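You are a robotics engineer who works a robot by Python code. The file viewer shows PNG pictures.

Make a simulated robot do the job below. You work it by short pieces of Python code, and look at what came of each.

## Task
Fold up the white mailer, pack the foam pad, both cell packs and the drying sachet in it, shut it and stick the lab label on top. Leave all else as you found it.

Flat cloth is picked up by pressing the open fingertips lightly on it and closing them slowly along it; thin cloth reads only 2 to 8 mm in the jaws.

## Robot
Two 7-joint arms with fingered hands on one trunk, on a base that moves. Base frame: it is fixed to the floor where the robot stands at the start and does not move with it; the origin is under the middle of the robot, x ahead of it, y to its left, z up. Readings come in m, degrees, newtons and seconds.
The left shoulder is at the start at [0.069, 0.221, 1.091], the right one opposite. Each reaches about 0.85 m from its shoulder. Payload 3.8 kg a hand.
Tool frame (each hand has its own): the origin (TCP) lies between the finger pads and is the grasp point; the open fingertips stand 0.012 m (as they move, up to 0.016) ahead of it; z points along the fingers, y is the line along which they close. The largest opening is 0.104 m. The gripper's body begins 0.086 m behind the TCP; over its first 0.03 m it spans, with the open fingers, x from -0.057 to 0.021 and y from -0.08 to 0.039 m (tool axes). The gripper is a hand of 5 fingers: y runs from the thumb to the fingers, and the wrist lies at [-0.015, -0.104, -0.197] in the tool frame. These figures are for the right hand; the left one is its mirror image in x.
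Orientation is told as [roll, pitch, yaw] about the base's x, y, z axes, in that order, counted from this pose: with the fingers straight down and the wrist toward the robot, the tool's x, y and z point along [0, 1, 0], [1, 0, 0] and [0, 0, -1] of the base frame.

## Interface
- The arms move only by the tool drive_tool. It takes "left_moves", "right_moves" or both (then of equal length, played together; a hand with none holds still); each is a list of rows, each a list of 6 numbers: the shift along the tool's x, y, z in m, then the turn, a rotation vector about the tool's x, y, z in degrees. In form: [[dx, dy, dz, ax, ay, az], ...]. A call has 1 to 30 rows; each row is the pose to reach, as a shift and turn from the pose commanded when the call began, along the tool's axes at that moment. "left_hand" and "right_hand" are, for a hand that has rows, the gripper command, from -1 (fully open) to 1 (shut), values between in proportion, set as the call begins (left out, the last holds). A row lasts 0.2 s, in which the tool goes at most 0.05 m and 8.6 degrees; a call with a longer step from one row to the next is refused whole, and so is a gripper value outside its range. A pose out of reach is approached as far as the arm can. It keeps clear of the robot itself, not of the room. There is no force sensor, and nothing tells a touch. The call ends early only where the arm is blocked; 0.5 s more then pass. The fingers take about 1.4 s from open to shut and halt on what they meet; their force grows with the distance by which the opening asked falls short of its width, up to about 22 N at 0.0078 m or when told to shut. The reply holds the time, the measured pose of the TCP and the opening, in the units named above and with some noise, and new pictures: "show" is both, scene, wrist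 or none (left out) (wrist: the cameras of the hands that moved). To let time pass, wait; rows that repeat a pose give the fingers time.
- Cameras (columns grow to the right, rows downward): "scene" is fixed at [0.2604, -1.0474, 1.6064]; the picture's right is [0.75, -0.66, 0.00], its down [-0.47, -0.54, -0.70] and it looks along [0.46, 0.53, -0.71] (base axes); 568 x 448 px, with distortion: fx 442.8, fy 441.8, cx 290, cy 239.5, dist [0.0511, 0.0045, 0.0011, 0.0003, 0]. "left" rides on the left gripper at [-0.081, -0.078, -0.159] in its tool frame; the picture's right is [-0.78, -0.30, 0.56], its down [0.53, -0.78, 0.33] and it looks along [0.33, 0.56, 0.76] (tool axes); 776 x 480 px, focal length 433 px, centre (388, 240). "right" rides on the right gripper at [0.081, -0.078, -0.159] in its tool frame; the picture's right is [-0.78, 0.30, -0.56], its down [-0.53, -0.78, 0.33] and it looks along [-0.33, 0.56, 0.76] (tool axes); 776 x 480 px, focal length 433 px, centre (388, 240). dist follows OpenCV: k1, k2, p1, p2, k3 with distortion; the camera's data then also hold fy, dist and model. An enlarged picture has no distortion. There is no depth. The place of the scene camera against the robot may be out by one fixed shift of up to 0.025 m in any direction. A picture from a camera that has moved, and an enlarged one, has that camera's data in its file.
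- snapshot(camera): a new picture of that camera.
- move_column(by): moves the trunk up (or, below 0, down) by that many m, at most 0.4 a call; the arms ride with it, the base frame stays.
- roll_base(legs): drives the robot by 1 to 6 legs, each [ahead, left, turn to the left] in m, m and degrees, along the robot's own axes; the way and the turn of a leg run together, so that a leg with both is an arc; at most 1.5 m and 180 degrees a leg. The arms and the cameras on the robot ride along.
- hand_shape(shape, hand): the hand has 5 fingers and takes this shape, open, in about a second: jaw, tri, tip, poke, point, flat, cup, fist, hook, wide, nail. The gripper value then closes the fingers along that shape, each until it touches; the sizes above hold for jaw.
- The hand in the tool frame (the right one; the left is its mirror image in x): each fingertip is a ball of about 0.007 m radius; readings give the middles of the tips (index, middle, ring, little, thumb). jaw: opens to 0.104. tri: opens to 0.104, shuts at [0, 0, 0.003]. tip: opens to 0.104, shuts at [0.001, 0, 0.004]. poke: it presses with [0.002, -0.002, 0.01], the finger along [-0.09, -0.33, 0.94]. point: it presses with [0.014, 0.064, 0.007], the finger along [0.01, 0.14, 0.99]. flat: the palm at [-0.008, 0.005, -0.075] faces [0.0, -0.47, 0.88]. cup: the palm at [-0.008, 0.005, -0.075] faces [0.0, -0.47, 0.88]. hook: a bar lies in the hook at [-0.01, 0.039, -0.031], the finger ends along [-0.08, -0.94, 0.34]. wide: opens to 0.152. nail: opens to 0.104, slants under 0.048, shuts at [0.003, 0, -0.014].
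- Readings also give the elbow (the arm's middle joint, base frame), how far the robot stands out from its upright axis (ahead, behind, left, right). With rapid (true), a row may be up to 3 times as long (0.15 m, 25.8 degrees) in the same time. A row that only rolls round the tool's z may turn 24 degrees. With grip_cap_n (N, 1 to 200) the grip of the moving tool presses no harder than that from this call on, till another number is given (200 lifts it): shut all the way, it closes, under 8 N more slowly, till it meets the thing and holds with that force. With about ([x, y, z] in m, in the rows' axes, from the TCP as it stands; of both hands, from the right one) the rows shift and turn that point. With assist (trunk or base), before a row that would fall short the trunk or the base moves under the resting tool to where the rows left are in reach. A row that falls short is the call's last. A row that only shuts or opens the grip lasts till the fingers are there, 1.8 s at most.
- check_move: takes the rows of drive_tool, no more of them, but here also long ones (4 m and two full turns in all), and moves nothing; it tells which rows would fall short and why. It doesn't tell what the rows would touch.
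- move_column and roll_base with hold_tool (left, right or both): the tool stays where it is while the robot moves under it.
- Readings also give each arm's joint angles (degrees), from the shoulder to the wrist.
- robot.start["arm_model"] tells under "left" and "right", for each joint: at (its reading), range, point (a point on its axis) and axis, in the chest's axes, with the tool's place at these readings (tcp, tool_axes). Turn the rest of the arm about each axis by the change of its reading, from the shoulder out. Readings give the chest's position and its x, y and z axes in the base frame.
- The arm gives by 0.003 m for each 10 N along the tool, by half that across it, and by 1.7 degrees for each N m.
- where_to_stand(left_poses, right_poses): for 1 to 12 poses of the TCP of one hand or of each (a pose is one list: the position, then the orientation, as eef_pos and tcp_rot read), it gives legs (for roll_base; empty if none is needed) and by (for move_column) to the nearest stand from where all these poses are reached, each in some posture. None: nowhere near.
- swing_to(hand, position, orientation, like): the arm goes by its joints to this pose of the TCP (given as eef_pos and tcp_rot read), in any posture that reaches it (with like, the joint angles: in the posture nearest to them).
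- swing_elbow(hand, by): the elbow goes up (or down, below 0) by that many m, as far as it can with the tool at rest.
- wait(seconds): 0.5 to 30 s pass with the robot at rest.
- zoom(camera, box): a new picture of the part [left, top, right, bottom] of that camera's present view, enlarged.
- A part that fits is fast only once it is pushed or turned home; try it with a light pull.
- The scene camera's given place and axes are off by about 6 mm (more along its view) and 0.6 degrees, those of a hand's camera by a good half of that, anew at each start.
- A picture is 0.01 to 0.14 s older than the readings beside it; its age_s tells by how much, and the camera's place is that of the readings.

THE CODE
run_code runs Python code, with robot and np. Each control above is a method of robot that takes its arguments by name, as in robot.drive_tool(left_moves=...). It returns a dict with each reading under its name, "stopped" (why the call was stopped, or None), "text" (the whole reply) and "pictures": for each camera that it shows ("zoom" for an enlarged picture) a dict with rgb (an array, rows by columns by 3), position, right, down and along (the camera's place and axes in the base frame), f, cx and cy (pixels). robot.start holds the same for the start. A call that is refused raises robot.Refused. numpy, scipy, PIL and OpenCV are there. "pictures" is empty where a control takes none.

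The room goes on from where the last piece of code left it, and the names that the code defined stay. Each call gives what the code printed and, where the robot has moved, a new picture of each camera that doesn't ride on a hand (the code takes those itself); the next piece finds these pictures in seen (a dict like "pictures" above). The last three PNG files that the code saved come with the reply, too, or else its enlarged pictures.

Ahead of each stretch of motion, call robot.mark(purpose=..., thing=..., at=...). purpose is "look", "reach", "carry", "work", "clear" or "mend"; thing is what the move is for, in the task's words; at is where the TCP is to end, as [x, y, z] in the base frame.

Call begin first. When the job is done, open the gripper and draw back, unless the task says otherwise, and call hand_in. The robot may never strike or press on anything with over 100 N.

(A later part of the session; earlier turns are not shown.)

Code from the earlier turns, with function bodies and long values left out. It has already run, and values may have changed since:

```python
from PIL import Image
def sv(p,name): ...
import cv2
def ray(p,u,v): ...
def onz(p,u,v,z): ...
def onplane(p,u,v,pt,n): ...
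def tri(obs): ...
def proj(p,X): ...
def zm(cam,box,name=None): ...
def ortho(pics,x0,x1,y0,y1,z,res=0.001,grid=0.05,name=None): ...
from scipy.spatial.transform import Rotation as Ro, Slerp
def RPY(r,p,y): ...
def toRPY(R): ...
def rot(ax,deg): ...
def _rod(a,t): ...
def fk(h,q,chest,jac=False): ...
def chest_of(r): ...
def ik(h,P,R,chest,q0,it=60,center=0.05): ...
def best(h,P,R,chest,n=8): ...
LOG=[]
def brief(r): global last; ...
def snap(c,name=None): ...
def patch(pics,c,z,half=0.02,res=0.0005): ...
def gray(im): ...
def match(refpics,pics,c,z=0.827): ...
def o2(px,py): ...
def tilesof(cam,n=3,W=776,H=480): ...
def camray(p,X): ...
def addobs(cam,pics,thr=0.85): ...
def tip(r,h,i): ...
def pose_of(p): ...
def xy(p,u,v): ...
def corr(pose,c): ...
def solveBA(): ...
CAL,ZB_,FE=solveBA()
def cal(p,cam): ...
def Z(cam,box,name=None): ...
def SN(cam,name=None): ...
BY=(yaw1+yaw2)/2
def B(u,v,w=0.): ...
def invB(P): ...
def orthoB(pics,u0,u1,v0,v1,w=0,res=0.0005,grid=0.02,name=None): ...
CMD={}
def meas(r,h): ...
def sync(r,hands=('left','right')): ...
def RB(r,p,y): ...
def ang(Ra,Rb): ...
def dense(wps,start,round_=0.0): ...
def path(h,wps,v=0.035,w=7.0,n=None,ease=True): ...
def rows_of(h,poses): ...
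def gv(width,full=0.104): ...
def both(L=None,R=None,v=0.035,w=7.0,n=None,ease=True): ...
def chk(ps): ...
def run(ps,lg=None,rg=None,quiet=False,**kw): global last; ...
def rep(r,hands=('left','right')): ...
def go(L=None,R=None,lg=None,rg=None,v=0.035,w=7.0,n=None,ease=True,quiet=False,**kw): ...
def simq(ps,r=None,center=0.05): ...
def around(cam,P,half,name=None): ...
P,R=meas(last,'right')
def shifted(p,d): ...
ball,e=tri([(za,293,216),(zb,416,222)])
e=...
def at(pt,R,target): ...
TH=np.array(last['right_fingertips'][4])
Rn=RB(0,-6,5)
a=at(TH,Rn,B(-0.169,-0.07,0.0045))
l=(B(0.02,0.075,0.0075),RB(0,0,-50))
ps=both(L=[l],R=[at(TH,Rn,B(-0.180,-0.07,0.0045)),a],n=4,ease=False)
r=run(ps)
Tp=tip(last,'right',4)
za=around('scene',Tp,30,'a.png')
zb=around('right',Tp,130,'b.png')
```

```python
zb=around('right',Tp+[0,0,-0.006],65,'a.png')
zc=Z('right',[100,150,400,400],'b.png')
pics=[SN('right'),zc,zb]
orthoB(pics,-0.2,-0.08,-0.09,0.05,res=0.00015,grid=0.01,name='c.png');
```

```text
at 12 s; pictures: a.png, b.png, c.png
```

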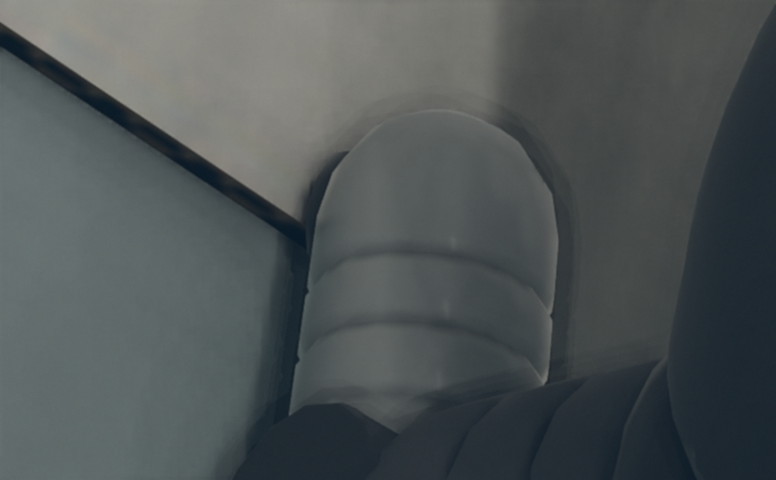

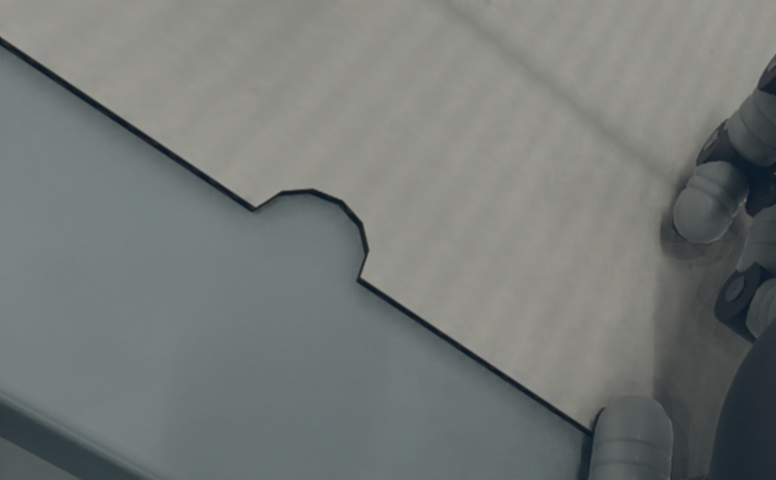

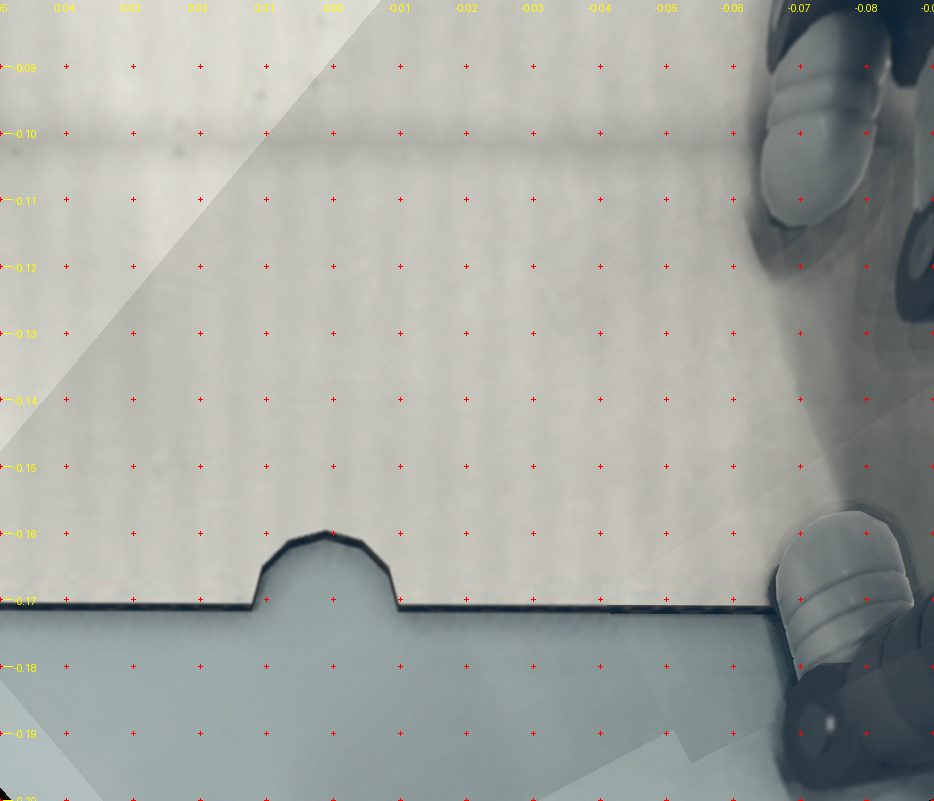

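```python
p=Z('right',[150,230,280,310],'a.png')
im=p['rgb'].astype(float).mean(2)
for v in (-0.02,-0.03):
    a=proj(p,B(-0.1705,v,0))[0]; b=proj(p,B(-0.1705,v,-0.001))[0]; c=proj(p,B(-0.1705,v-0.005,0))[0]
    t=(c-a)/np.linalg.norm(c-a); nrm=np.array([-t[1],t[0]]); 
    s_=np.arange(-25,26); prof=np.mean([cv2.remap(im.astype(np.float32),(a[0]+k*t[0]+s_*nrm[0]).astype(np.float32)[None],(a[1]+k*t[1]+s_*nrm[1]).astype(np.float32)[None],cv2.INTER_LINEAR)[0] for k in range(-20,20)],0)
    print(a,'px per mm of thickness',(b-a)@nrm,np.round(prof).astype(int).tolist())
za=around('scene',Tp,18,'b.png'); zb=around('right',Tp+[-0.008,0,0],100,'c.png')
print(proj(za,Tp),proj(zb,Tp))
```

```text
[651.5627 476.8407] px per mm of thickness 7.3996833682025756 [146, 145, 145, 145, 146, 146, 146, 146, 146, 147, 147, 147, 147, 147, 148, 148, 144, 139, 133, 128, 122, 117, 111, 106, 99, 85, 57, 33, 25, 22, 18, 16, 13, 11, 9, 8, 6, 5, 4, 3, 2, 1, 0, 0, 0, 0, 0, 0, 0, 0, 0]
[785.7069 565.5446] px per mm of thickness 7.2740468222532435 [0, 0, 0, 0, 0, 0, 0, 0, 0, 0, 0, 0, 0, 0, 0, 0, 0, 0, 0, 0, 0, 0, 0, 0, 0, 0, 0, 0, 0, 0, 0, 0, 0, 0, 0, 0, 0, 0, 0, 0, 0, 0, 0, 0, 0, 0, 0, 0, 0, 0, 0]
[[276.708  218.7333]] [[415.679  166.5118]]
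at 12 s; pictures: a.png, b.png, c.png
```

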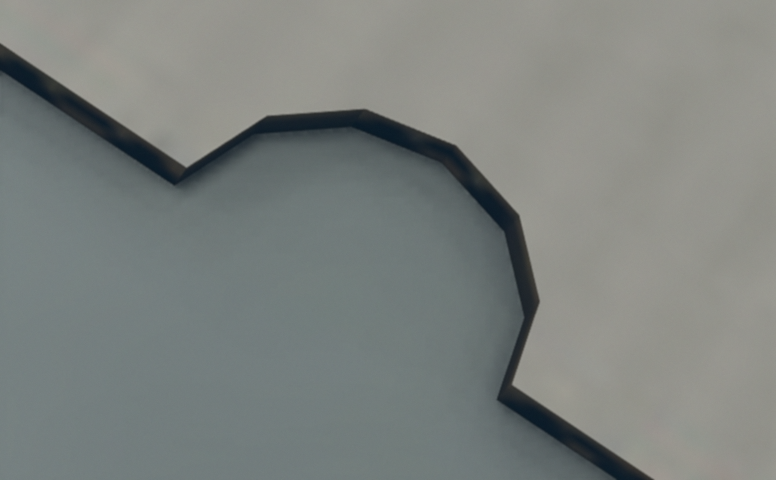

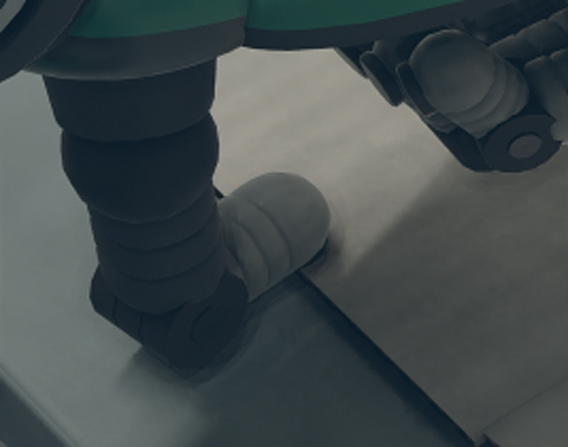

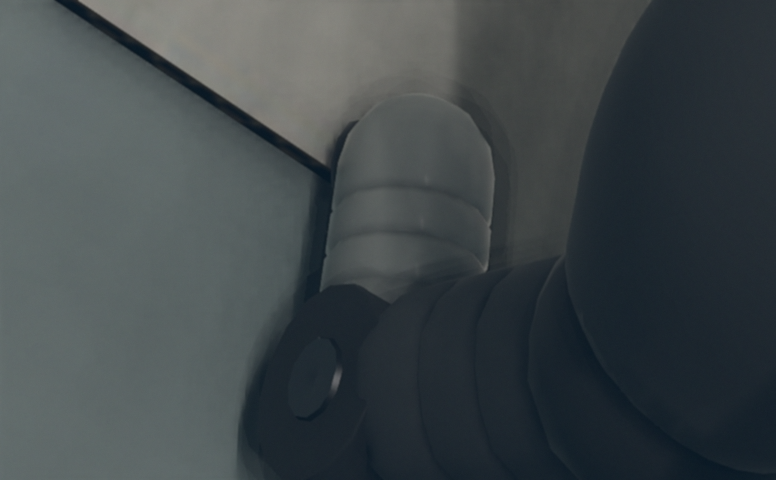

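```python
def bright(p,name,g=0.55):
    im=p['rgb'].astype(float)/255; im=(im/np.percentile(im,99.5)).clip(0,1)**g; Image.fromarray((im*255).astype(np.uint8)).save(name)
bright(za,'a.png',0.7); bright(zb,'b.png',0.7)
ball,e=tri([(za,277,224),(zb,416,171)]); print('ball',invB(ball),e,invB(Tp))
print('nail left corner',invB(onz(zb,357,121,ZB_+0.001))-invB(ball),'right corner',invB(onz(za,329,250,ZB_+0.001))-invB(ball))
P,R=meas(last,'right')
for hw in(0.007,0.008,0.009):
    J,e=tri([(shifted(za,R[:,0]*hw),203,327),(shifted(zb,-R[:,0]*hw),314,377)]); print(invB(J)-invB(ball),e)
```

```text
ball [-0.1698 -0.0712  0.0077] [0.0001, 0.0001] [-0.1696 -0.0707  0.0082]
nail left corner [ 0.0046  0.0049 -0.0067] right corner [ 0.0051 -0.0042 -0.0067]
[-0.0213 -0.0042  0.0003] [0.0005, 0.0005]
[-0.0218 -0.0045  0.0018] [0.0004, 0.0004]
[-0.0222 -0.0047  0.0032] [0.0004, 0.0004]
at 12 s; pictures: a.png, b.png
```

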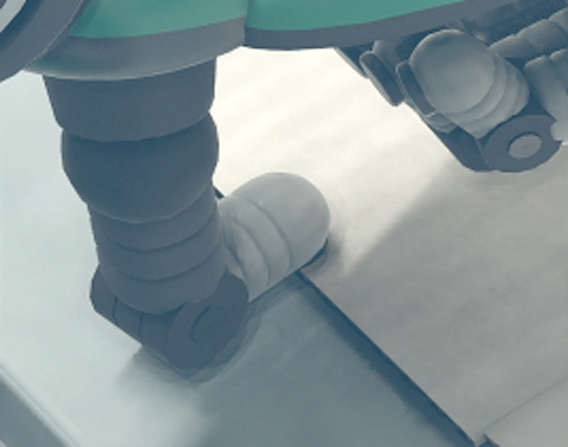

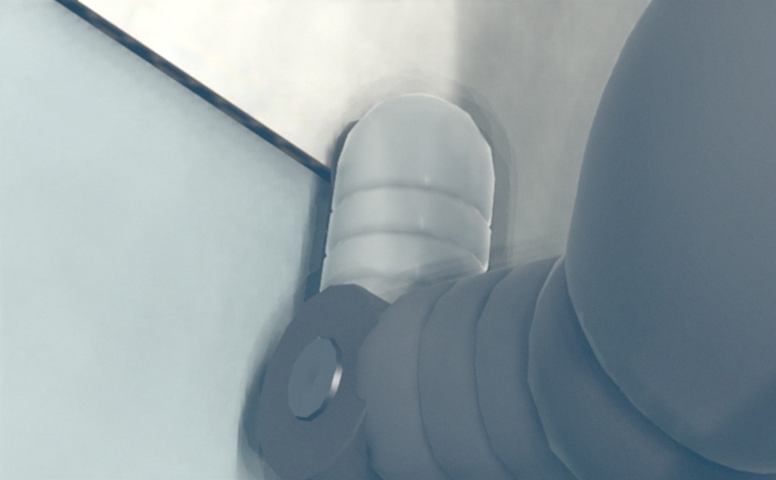

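```python
robot.mark(purpose='mend',thing='front wall of the mailer',at=at(TH,Rn,B(-0.183,-0.055,0.008))[0].tolist())
Rn=RB(0,-5,-3)
r=go(R=[at(TH,RB(0,-6,5),B(-0.172,-0.07,0.012)),at(TH,Rn,B(-0.180,-0.055,0.012))],rg=gv(0.054),n=4)
print(r['right_fingertips'])
Tp=tip(last,'right',4)
za=around('scene',Tp,18); zb=around('right',Tp+[-0.008,0,0],100); bright(za,'a.png',0.7); bright(zb,'b.png',0.7); print(proj(za,Tp),proj(zb,Tp))
```

```text
t 13.3 stopped: None
  right box [-0.1534 -0.0599  0.0014] err mm [-1.9 -1.6  2.5] ang 0.5 w 0.054 q [33, 36, -60, 118, 3, -82, 67] elb [ 0.25 -0.61  0.98]
     idx [-0.1205 -0.0605  0.0137] mid [-0.1625 -0.0691  0.0475] thumb [-0.1885 -0.0578  0.0099]
[[0.001, 0.0339, -0.0091], [-0.0096, -0.0043, -0.0467], [-0.0246, -0.007, -0.055], [-0.0362, -0.0073, -0.0626], [0.0004, -0.0342, -0.0117]]
[[287.6511 221.8671]] [[409.2593 158.376 ]]
at 13 s; pictures: scene, a.png, b.png
```

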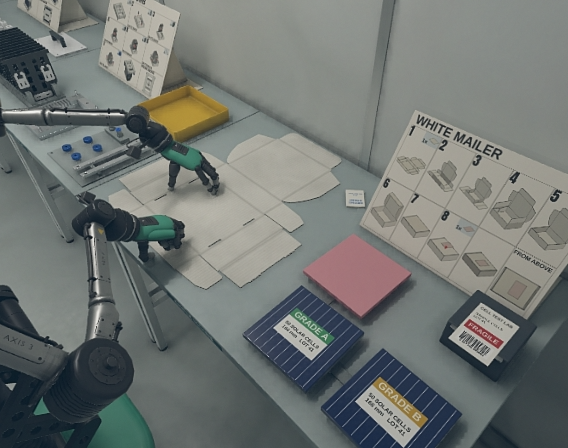

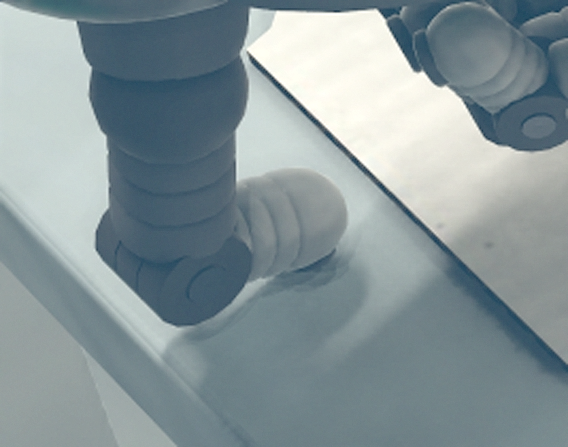

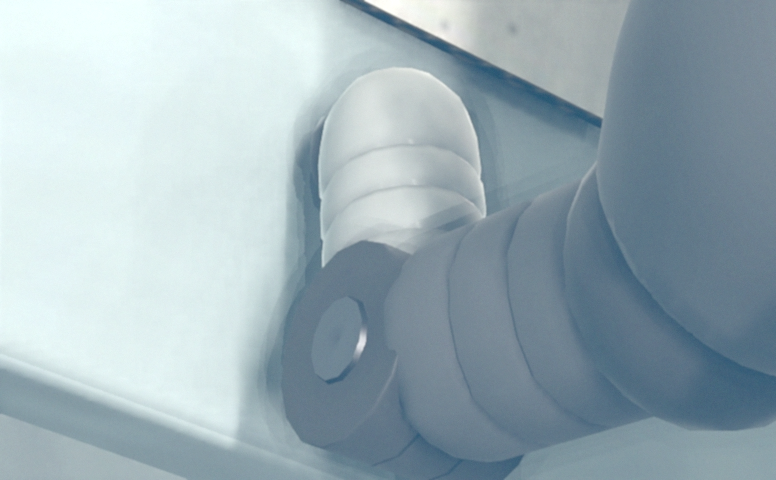

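```python
P,R=meas(last,'right')
ball,e=tri([(za,294,223),(zb,399,147)]); print('ball',invB(ball),e,invB(Tp))
for hw in(0.007,0.008,0.009):
    J,e=tri([(shifted(za,R[:,0]*hw),206,281),(shifted(zb,-R[:,0]*hw),338,339)]); print(invB(J)-invB(ball),e)
```

```text
ball [-0.1873 -0.0572  0.0083] [0.0, 0.0] [-0.1885 -0.0578  0.0099]
[-0.0195 -0.0015  0.0074] [0.0012, 0.0012]
[-0.0199 -0.0017  0.0087] [0.0012, 0.0012]
[-0.0203 -0.002   0.0101] [0.0012, 0.0012]
at 13 s; pictures: none, as the robot has not moved
```

```python
TH=np.array(last['right_fingertips'][4]); Rn=RB(0,-14,-3)
robot.mark(purpose='work',thing='front wall of the mailer',at=B(-0.06,-0.055,0.04).tolist())
a=at(TH,Rn,B(-0.1725,-0.055,0.0035))
ps=both(R=[at(TH,Rn,B(-0.184,-0.055,0.0035))],n=3); ps['right']+= [at(TH,Rn,B(u,-0.055,0.0035)) for u in(-0.180,-0.176,-0.1725,-0.1725)]
r=run(ps)
print(r['right_fingertips'])
Tp=tip(last,'right',4)
za=around('scene',Tp,18); zb=around('right',Tp+[-0.003,0,-0.005],80); bright(za,'a.png',0.7); bright(zb,'b.png',0.7); print(proj(za,Tp),proj(zb,Tp))
orthoB([SN('right'),Z('right',[50,150,450,400])],-0.2,-0.08,-0.09,0.05,res=0.00015,grid=0.01,name='c.png');
```

```text
t 15.2 stopped: None
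  right box [-0.1391 -0.059   0.0026] err mm [-2.6 -1.7  2.2] ang 0.2 w 0.0538 q [31, 36, -62, 118, -8, -77, 71] elb [ 0.24 -0.61  0.98]
     idx [-0.1084 -0.0595  0.0197] mid [-0.1551 -0.0678  0.0469] thumb [-0.1756 -0.0566  0.0037]
[[0.001, 0.0339, -0.0091], [-0.0096, -0.0043, -0.0467], [-0.0246, -0.007, -0.055], [-0.0362, -0.0073, -0.0626], [0.0006, -0.0352, -0.01]]
[[289.4409 225.1851]] [[429.316  188.6887]]
at 15 s; pictures: scene, a.png, b.png, c.png
```

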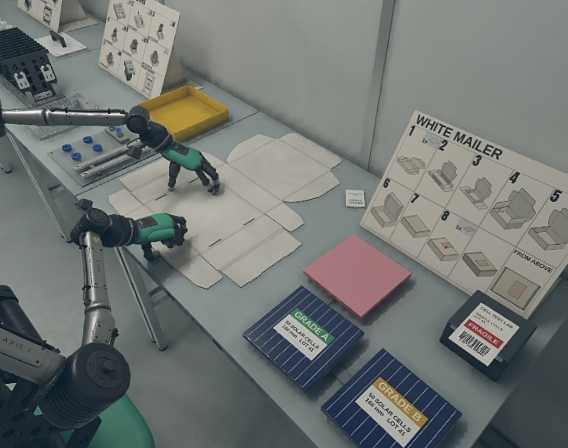

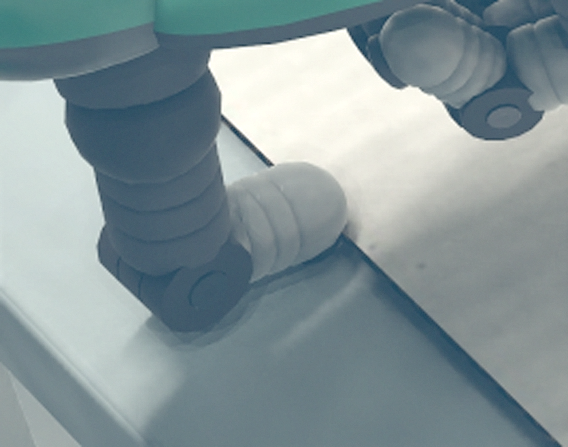

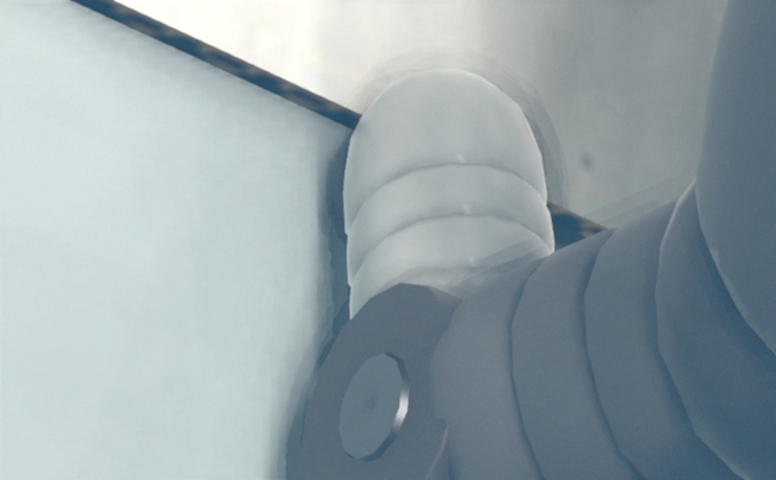

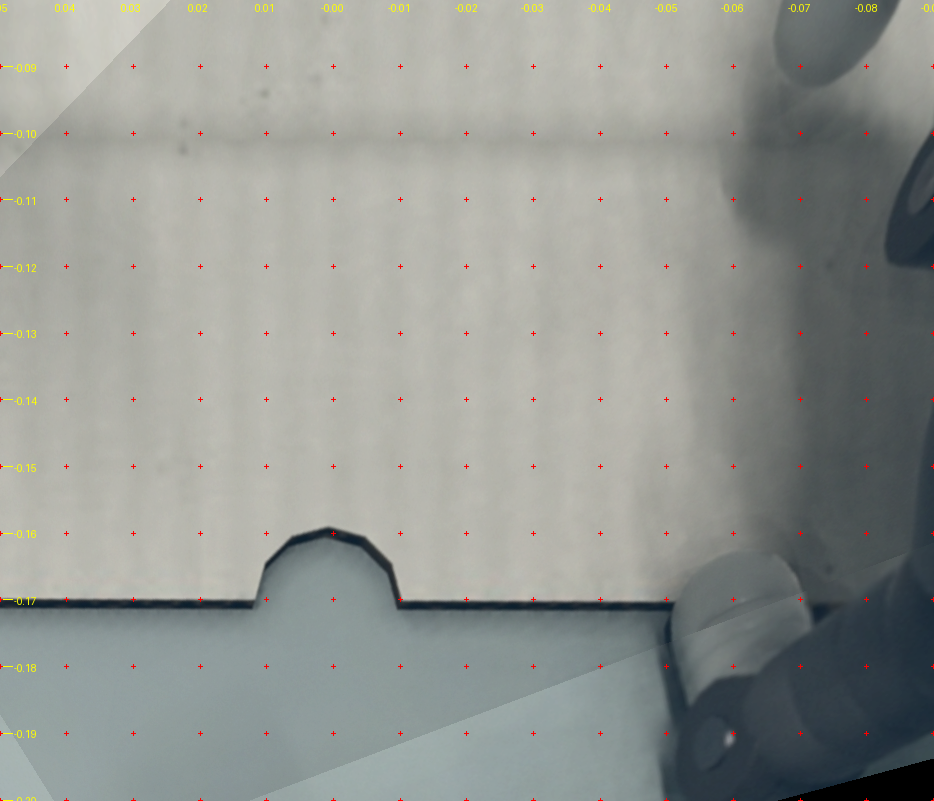

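```python
def fr(th,rad,off,v):
    t=np.radians(th); return B(-0.1015-rad*np.cos(t)+off*np.sin(t),v,-0.0015+rad*np.sin(t)+off*np.cos(t))
ps={'right':[at(TH,Rn,fr(th,0.0705,0.005,-0.055)) for th in(2,5,9,14,20,26,32,36)]}
r=run(ps)
print(r['right_fingertips'])
Tp=tip(last,'right',4)
za=around('scene',Tp,60); zb=around('right',Tp+[-0.003,0,-0.005],160); bright(za,'a.png',0.7); bright(zb,'b.png',0.7)
```

```text
t 17.2 stopped: None
  right box [-0.1217 -0.0588  0.0429] err mm [-2.  -1.6  2. ] ang 0.2 w 0.0539 q [36, 35, -59, 119, -2, -81, 68] elb [ 0.26 -0.61  0.99]
     idx [-0.091  -0.0594  0.06  ] mid [-0.1377 -0.0677  0.0872] thumb [-0.1582 -0.0564  0.044 ]
[[0.001, 0.0339, -0.0091], [-0.0096, -0.0043, -0.0467], [-0.0246, -0.007, -0.055], [-0.0362, -0.0073, -0.0626], [0.0006, -0.0352, -0.01]]
at 17 s; pictures: scene, a.png, b.png
```

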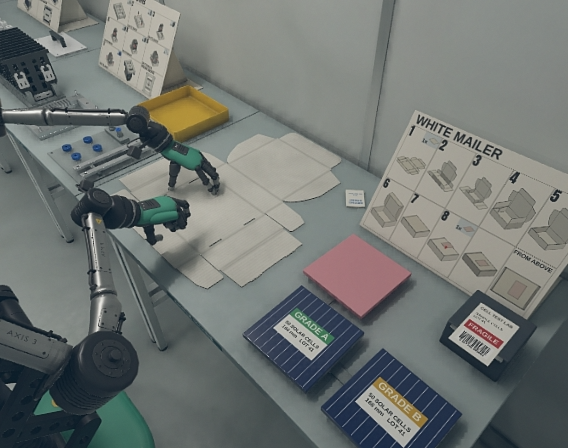

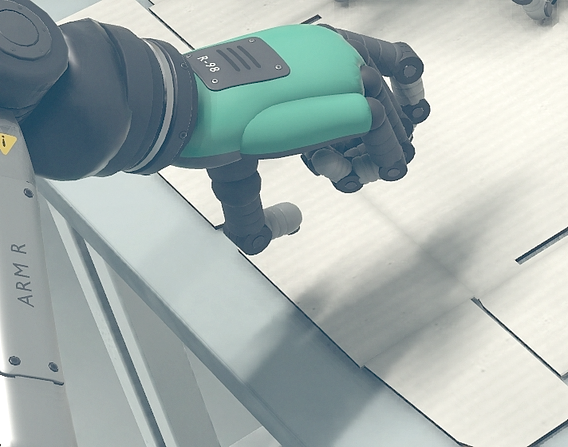

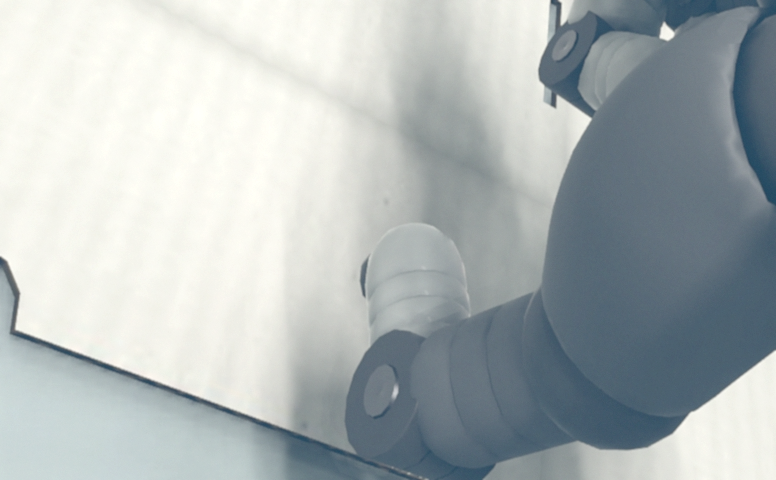

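```python
zb=around('right',Tp+[-0.003,0,-0.005],80); bright(zb,'b.png',0.7); print(proj(zb,Tp),zb['f'])
P,R=meas(last,'right'); print(proj(zb,P+R@np.array([0.0004,-0.0342,-0.0117])))
orthoB([SN('scene'),Z('scene',[150,220,250,300])],-0.22,-0.02,-0.29,-0.05,res=0.0003,grid=0.01,name='c.png');
for r in LOG:
    p,_,_=fk('right',r['right_joint angles'],chest_of(r)); print(r['time'],invB(r['right_eef_pos']),invB(p),r['right_tcp_rot'],r['chest position'],r['robot x, y, heading'])
print(toRPY(CMD['right'][1]),invB(CMD['right'][0]))
```

```text
[[428.5035 188.3959]] 2097.4
[[445.5482 176.0321]]
9.0 [-0.1665 -0.0685  0.0383] [-0.1654 -0.0696  0.0406] [-0.1, -25.1, 12.2] [0.0654, -0.2453, 1.2051] [0.0681, -0.2442, 2.3]
10.9 [-0.1554 -0.0707 -0.0059] [-0.1551 -0.0723 -0.0061] [-0.2, -5.8, 7.3] [0.0646, -0.2465, 1.2043] [0.068, -0.2442, 2.3]
12.0 [-0.1406 -0.07   -0.0043] [-0.14   -0.0718 -0.0046] [-0.2, -6.1, 7.3] [0.0645, -0.2463, 1.2043] [0.0681, -0.2442, 2.3]
13.3 [-0.1534 -0.0599  0.0014] [-0.1545 -0.0602  0.0015] [0.1, -5.4, -0.6] [0.0631, -0.2449, 1.2037] [0.0681, -0.2442, 2.3]
15.2 [-0.1391 -0.059   0.0026] [-0.139  -0.0587  0.0039] [0.0, -14.1, -0.7] [0.0631, -0.245, 1.2037] [0.0681, -0.2442, 2.3]
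17.2 [-0.1217 -0.0588  0.0429] [-0.1221 -0.0589  0.0443] [0.0, -14.1, -0.7] [0.0634, -0.245, 1.2039] [0.0681, -0.2442, 2.3]
[ -0.     -14.      -0.8782] [-0.1197 -0.0573  0.0409]
at 17 s; pictures: b.png, c.png
```

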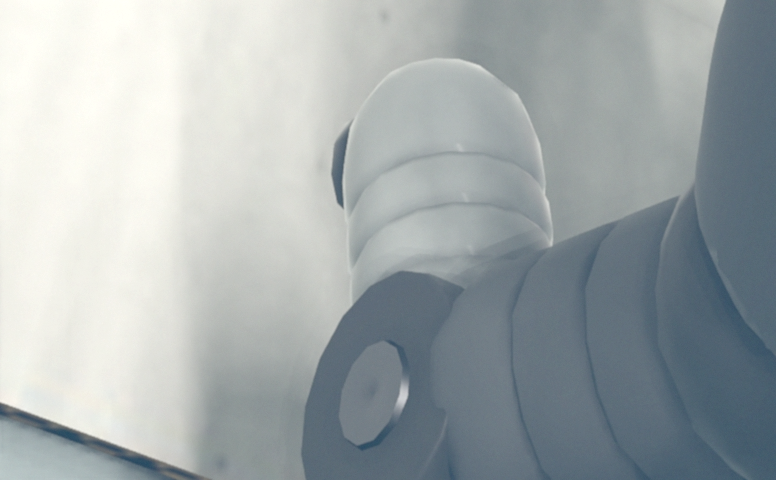

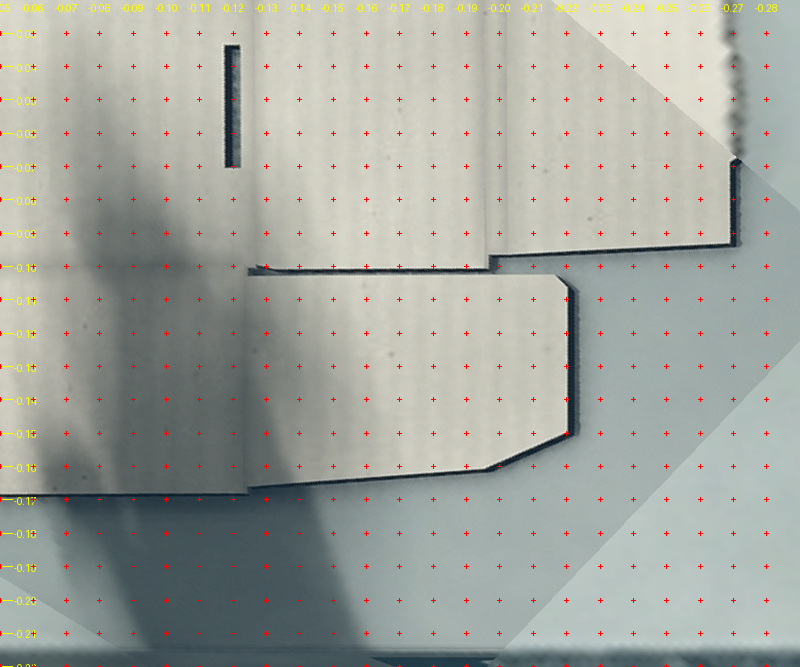

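```python
CMD['right']=(CMD['right'][0]+rot([0,0,1],BY)@np.array([-0.002,-0.0016,0.0022]),CMD['right'][1])
TH=np.array([0.0004,-0.0342,-0.0117]); Rn=RB(0,-32,10)
ps=both(L=[(B(-0.06,0.075,0.008),RB(0,0,-50))],R=[at(TH,RB(0,-22,5),B(-0.235,-0.07,0.035)),at(TH,Rn,B(-0.262,-0.075,0.01)),at(TH,Rn,B(-0.262,-0.075,-0.016))],v=0.02,w=4)
print(len(ps['left'])); chk(ps); simq(ps)
for a,b in zip(ps['left'],ps['right']): print('edge u %.3f'%(-0.17+invB(a[0])[0]-0.02),invB(b[0]+b[1]@TH))
```

```text
10
every row is in reach
left fingertips at the last pose, as now bent (base frame): [[0.64, -0.211, 0.829], [0.653, -0.201, 0.828], [0.666, -0.19, 0.832], [0.675, -0.178, 0.851], [0.566, -0.12, 0.829]]
right fingertips at the last pose, as now bent (base frame): [[0.468, -0.309, 0.843], [0.419, -0.33, 0.854], [0.416, -0.347, 0.859], [0.414, -0.359, 0.864], [0.411, -0.322, 0.806]]
left end [ 55.  35. -64.  89.  61. -53.  -5.] worst (48, 0, array([ 65.,  25., -69.,  65.,  74., -49., -18.])) emax 0.0000 elbow zmin 1.05
right end [  2.  48. -57. 129. -47. -55.  82.] worst (10, 6, array([  8.,  49., -58., 134., -35., -63.,  75.])) emax 0.0000 elbow zmin 0.98
edge u -0.176 [-0.1701 -0.0588  0.0444]
edge u -0.184 [-0.1849 -0.0613  0.0423]
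edge u -0.192 [-0.2014 -0.0641  0.0399]
edge u -0.201 [-0.2189 -0.0672  0.0373]
edge u -0.210 [-0.2359 -0.0702  0.0341]
edge u -0.219 [-0.2449 -0.0718  0.0259]
edge u -0.228 [-0.2535 -0.0734  0.018 ]
edge u -0.236 [-0.2613 -0.0749  0.0106]
edge u -0.244 [-0.262  -0.075  -0.0035]
edge u -0.250 [-0.262 -0.075 -0.016]
at 17 s; pictures: scene
```

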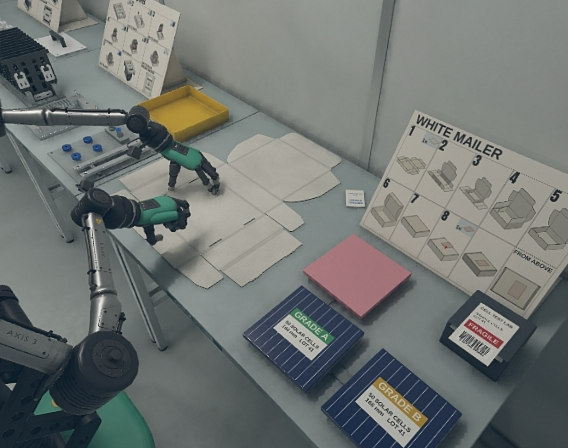

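```python
robot.mark(purpose='work',thing='white mailer: draw its front wall over the table edge',at=B(-0.06,0.075,0.008).tolist())
r=run(ps)
def scene_tiles(box=(90,110,350,330),n=3):
    l,t,rr,b=box; w=(rr-l)/n*1.15; h=w*448/568; out=[SN('scene')]
    for x in np.linspace(l,rr-w,n):
        for y in np.linspace(t,b-h,n+1): out.append(Z('scene',[x,y,x+w,y+h]))
    return out
T=scene_tiles(); orthoB(T,-0.3,0.4,-0.3,0.3,res=0.0006,grid=0.05,name='o.png'); SN('right','b.png');
```

```text
t 19.7 stopped: None
  left box [-0.0608  0.0758  0.0096] err mm [-0.8  0.8  1.6] ang 0.7 w 0.1027 q [62, 38, -73, 90, 65, -47, -1] elb [0.3  0.14 1.08]
     idx [-0.0272  0.0277  0.0074] mid [-0.0146  0.0387  0.0065] thumb [-0.0987  0.1201  0.0067]
  right box [-0.2271 -0.0686 -0.0089] err mm [ 0.1  0.6 -1.1] ang 0.2 w 0.0539 q [16, 52, -72, 128, -46, -62, 89] elb [ 0.17 -0.67  1.  ]
     idx [-0.2037 -0.0635  0.0168] mid [-0.2535 -0.0829  0.0285] thumb [-0.2619 -0.0741 -0.0191]
at 20 s; pictures: scene, o.png, b.png
```

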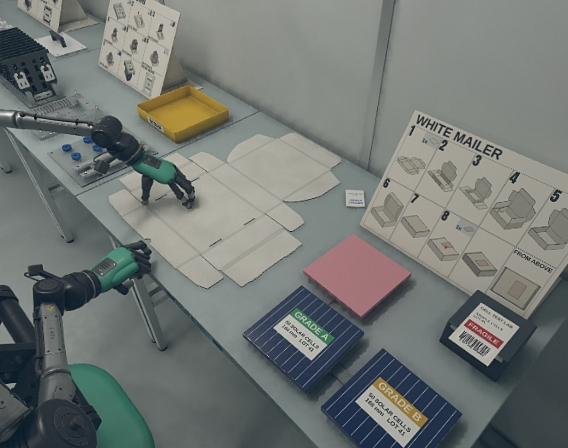

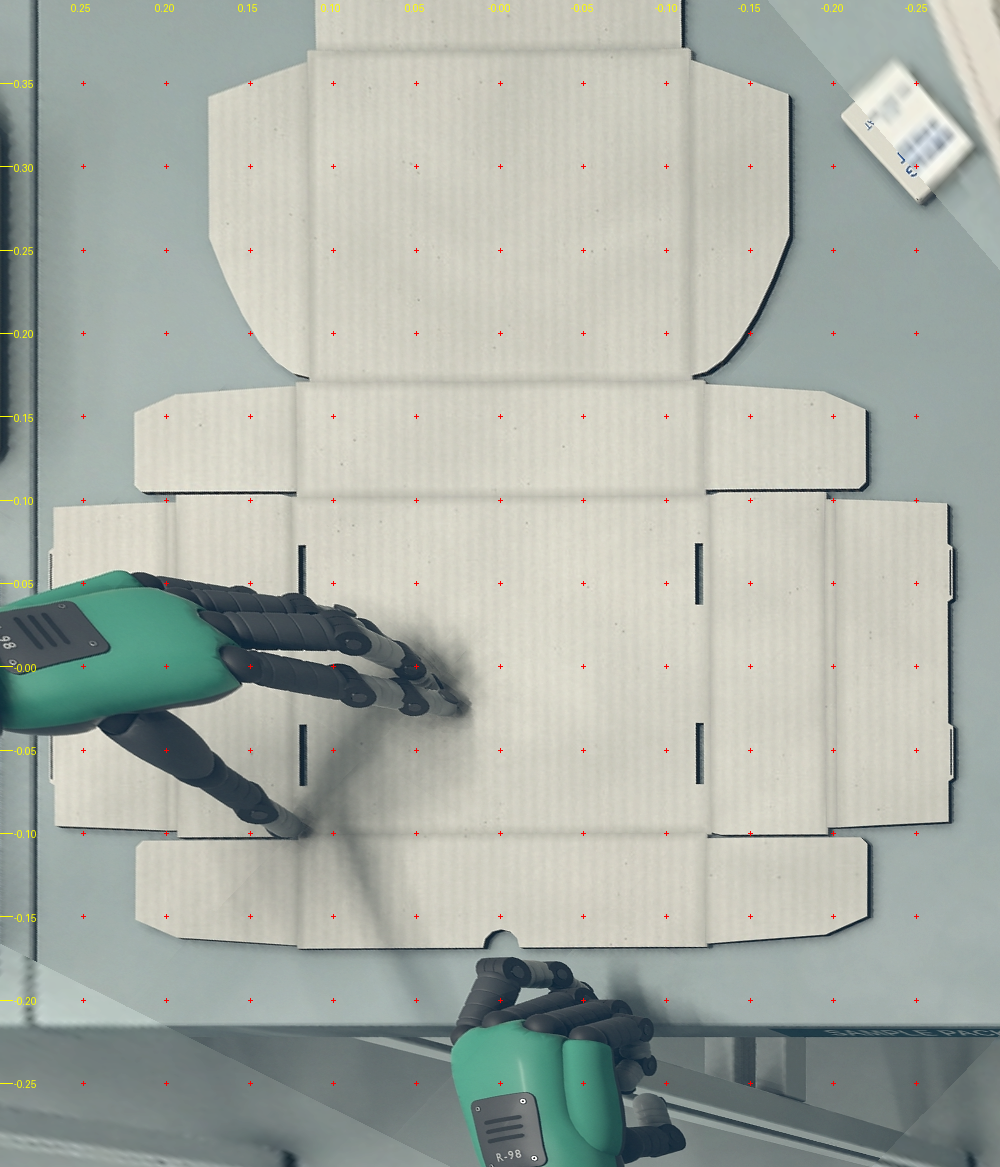

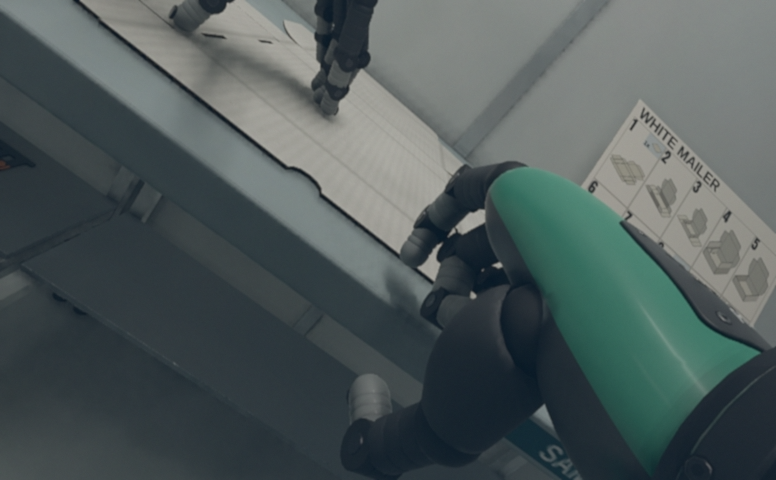

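```python
robot.mark(purpose='mend',thing='white mailer: draw its front wall over the table edge',at=B(-0.08,0.075,0.008).tolist())
Rl=RB(0,0,-50)
ps={'left':[(B(u,0.075,w),Rl) for u,w in[(-0.06,0.005),(-0.06,0.003),(-0.064,0.003),(-0.071,0.003),(-0.078,0.003),(-0.08,0.003)]]}
r=run(ps); print(r['left_fingertips'])
T=scene_tiles(); orthoB(T,-0.3,0.2,-0.3,0.3,res=0.0006,grid=0.05,name='o.png');
```

```text
t 21.3 stopped: None
  left box [-0.0766  0.0743  0.0074] err mm [ 3.4 -0.7  4.4] ang 1.2 w 0.1041 q [60, 41, -73, 94, 62, -47, 2] elb [0.29 0.15 1.07]
     idx [-0.0431  0.0261  0.0058] mid [-0.0297  0.0352  0.0055] thumb [-0.1148  0.1213  0.0049]
[[-0.0055, 0.0584, 0.0028], [0.0107, 0.0601, 0.0032], [0.0278, 0.0602, 0.0006], [0.0432, 0.0569, -0.0194], [0.0012, -0.0606, 0.0013]]
at 21 s; pictures: scene, o.png
```

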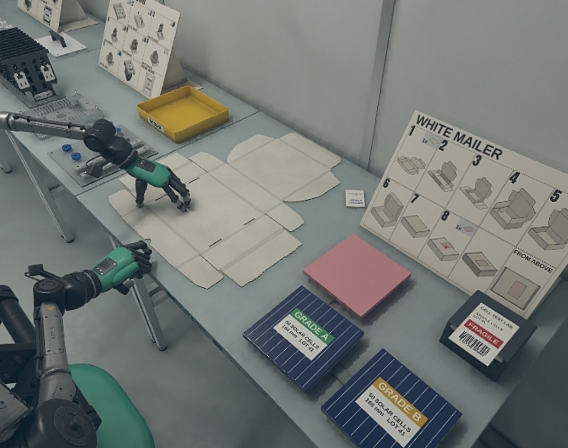

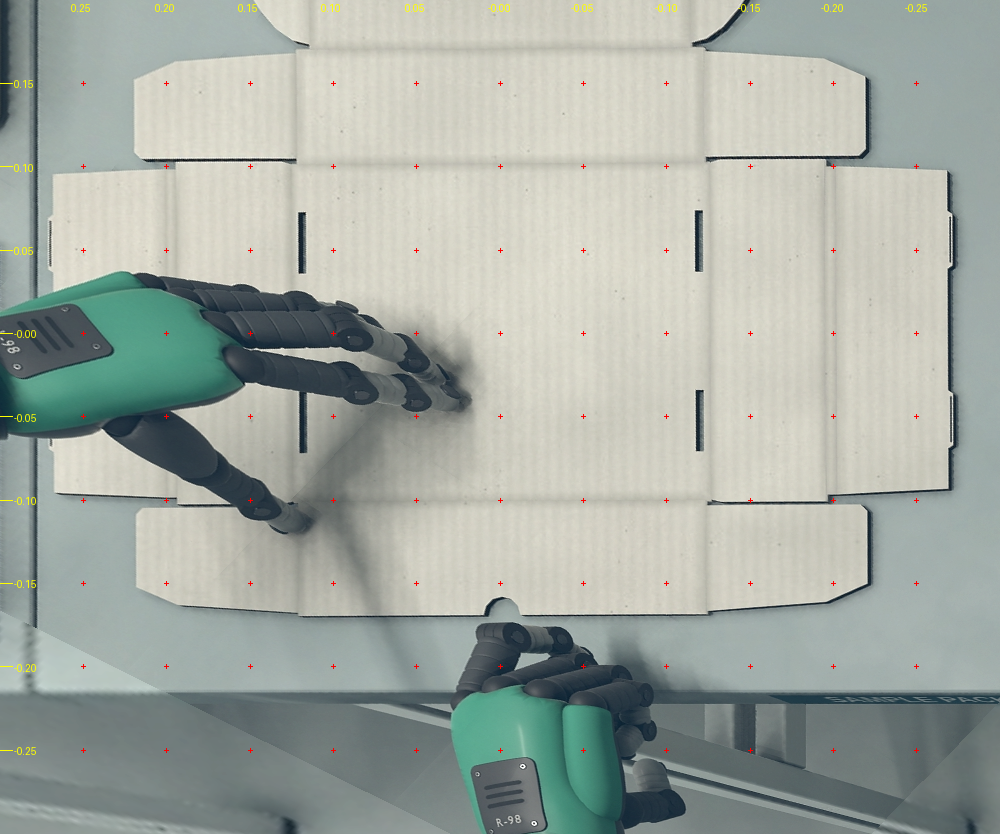

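```python
IDXR=np.array([0.001,0.0585,0.0034]); MIDL=np.array([0.0111,0.0583,0.0038])
Rr=RB(0,4,0); Rl=RB(0,4,0)
ps=both(L=[(B(-0.07,0.085,0.03),RB(0,0,-48)),at(MIDL,Rl,B(0.108,0.25,0.03)),at(MIDL,Rl,B(0.112,0.25,0.012))],
        R=[at(TH,RB(0,-28,10),B(-0.262,-0.085,0.025)),(B(-0.15,-0.14,0.05),RB(0,-12,5)),at(IDXR,Rr,B(0.108,-0.245,0.03)),at(IDXR,Rr,B(0.112,-0.245,0.012))])
print(len(ps['left'])); chk(ps); simq(ps)
```

```text
14
every row is in reach
left fingertips at the last pose, as now bent (base frame): [[0.771, 0.0, 0.836], [0.773, 0.017, 0.836], [0.772, 0.034, 0.839], [0.77, 0.049, 0.858], [0.653, 0.003, 0.846]]
right fingertips at the last pose, as now bent (base frame): [[0.767, -0.479, 0.852], [0.732, -0.49, 0.891], [0.73, -0.506, 0.899], [0.73, -0.517, 0.906], [0.698, -0.483, 0.856]]
left end [ 63.  34. -62.  67.  46. -58.  32.] worst (50, 1, array([ 61.,  41., -70.,  94.,  63., -51.,   3.])) emax 0.0000 elbow zmin 1.07
right end [ 59.  35. -54.  66.  45. -59.  25.] worst (7, 1, array([ 15.,  56., -63., 137., -30., -64.,  79.])) emax 0.0000 elbow zmin 1.01
at 21 s; pictures: scene
```

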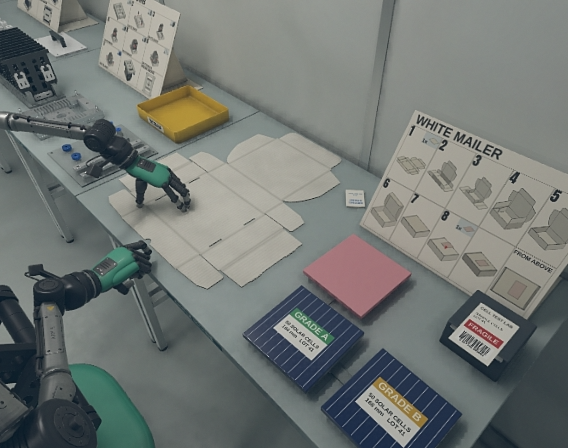

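```python
robot.mark(purpose='reach',thing='rear edges of the mailer side flaps',at=ps['right'][-1][0].tolist())
r=run(ps,rg=-1); print(r['left_fingertips'],r['right_fingertips'])
SN('left','a.png'); SN('right','b.png');
```

```text
t 24.7 stopped: None
  left box [0.0542 0.24   0.0178] err mm [ 0.1  1.1 -2. ] ang 0.2 w 0.0983 q [67, 36, -69, 68, 50, -56, 35] elb [0.32 0.13 1.09]
     idx [0.1122 0.2344 0.0111] mid [0.113  0.2504 0.0095] thumb [-0.0061  0.2406  0.0216]
  right box [ 0.0571 -0.2466  0.0213] err mm [ 3.2 -0.6  1.8] ang 0.3 w 0.0952 q [61, 36, -57, 66, 47, -58, 26] elb [ 0.33 -0.61  1.07]
     idx [ 0.1105 -0.2465  0.0136] mid [ 0.0559 -0.2561  0.0682] thumb [-0.0018 -0.2468  0.024 ]
[[-0.0055, 0.0584, 0.0028], [0.0105, 0.0592, 0.0043], [0.0278, 0.0602, 0.0006], [0.0432, 0.0569, -0.0194], [0.0004, -0.0604, 0.0003]] [[-0.0001, 0.0538, 0.0042], [-0.0096, -0.0043, -0.0467], [-0.0246, -0.007, -0.055], [-0.0362, -0.0073, -0.0626], [0.0, -0.0589, 0.0012]]
at 26 s; pictures: scene, a.png, b.png
```

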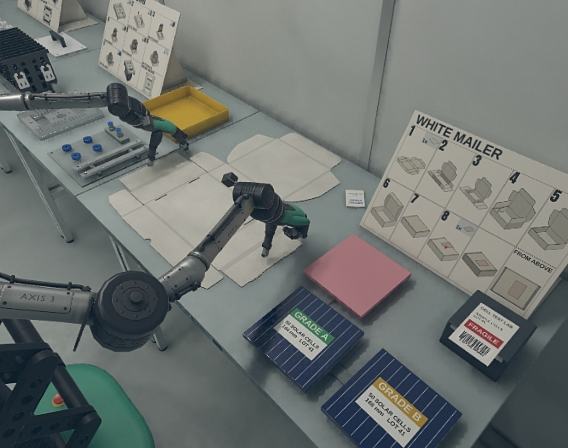

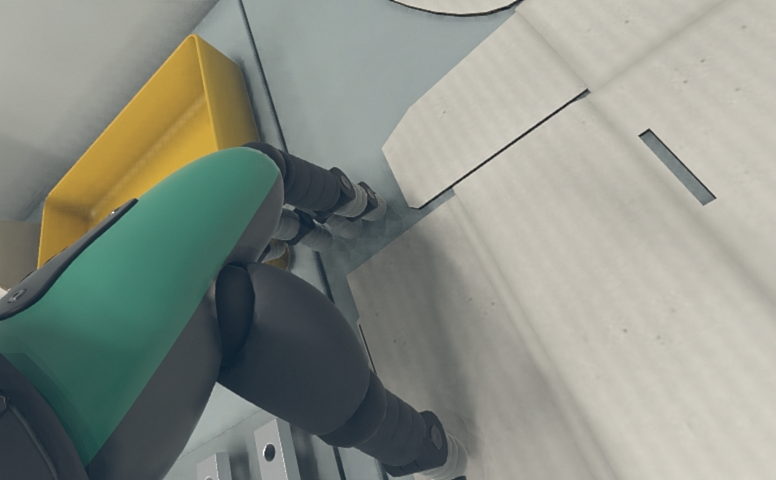

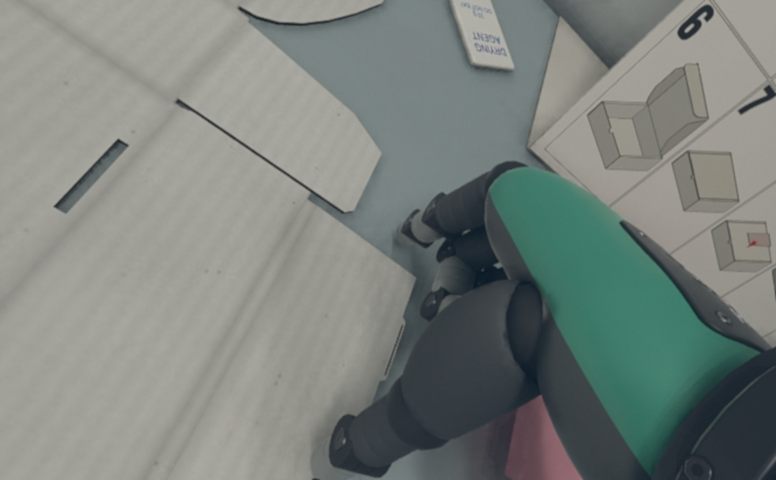

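```python
def resync(hands=('left','right'),k=0.8):
    for h in hands:
        P,R=meas(last,h); CMD[h]=(CMD[h][0]+k*(P-CMD[h][0]),CMD[h][1]@Ro.from_rotvec(k*Ro.from_matrix(CMD[h][1].T@R).as_rotvec()).as_matrix())
resync()
robot.mark(purpose='work',thing='white mailer: draw its front over the table edge',at=at(IDXR,Rr,B(-0.047,-0.245,0.003))[0].tolist())
us=[0.111,0.110,0.106,0.098,0.084,0.066,0.046,0.026,0.006,-0.013,-0.029,-0.041,-0.047]; ws=[0.007]+[0.003]*12
ps={'left':[at(MIDL,Rl,B(u,0.25,w)) for u,w in zip(us,ws)],'right':[at(IDXR,Rr,B(u+0.001,-0.245,w)) for u,w in zip(us,ws)]}
r=run(ps); print(r['left_fingertips'],r['right_fingertips'])
T=scene_tiles(); orthoB(T,-0.36,0.32,-0.3,0.3,res=0.0006,grid=0.05,name='o.png'); SN('left','a.png'); SN('right','b.png');
```

```text
t 29.3 stopped: None
  left box [-0.1063  0.2395  0.0118] err mm [-1.5  0.6  1. ] ang 0.6 w 0.0983 q [54, 61, -70, 112, 38, -61, 58] elb [0.22 0.22 1.1 ]
     idx [-0.0475  0.2333  0.0053] mid [-0.0469  0.2509  0.0041] thumb [-0.1667  0.2399  0.0151]
  right box [-0.1036 -0.2454  0.0111] err mm [0.5 0.6 0.6] ang 0.3 w 0.0965 q [42, 62, -55, 110, 40, -60, 49] elb [ 0.23 -0.71  1.09]
     idx [-0.0459 -0.2439  0.0053] mid [-0.1048 -0.255   0.058 ] thumb [-0.1624 -0.2456  0.0138]
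[[-0.0062, 0.0591, 0.003], [0.0114, 0.0598, 0.0042], [0.0278, 0.0602, 0.0006], [0.0432, 0.0569, -0.0194], [0.0004, -0.0604, 0.0003]] [[0.0014, 0.058, 0.002], [-0.0096, -0.0043, -0.0467], [-0.0246, -0.007, -0.055], [-0.0362, -0.0073, -0.0626], [0.0, -0.0589, 0.0012]]
at 36 s; pictures: scene, o.png, a.png, b.png
```

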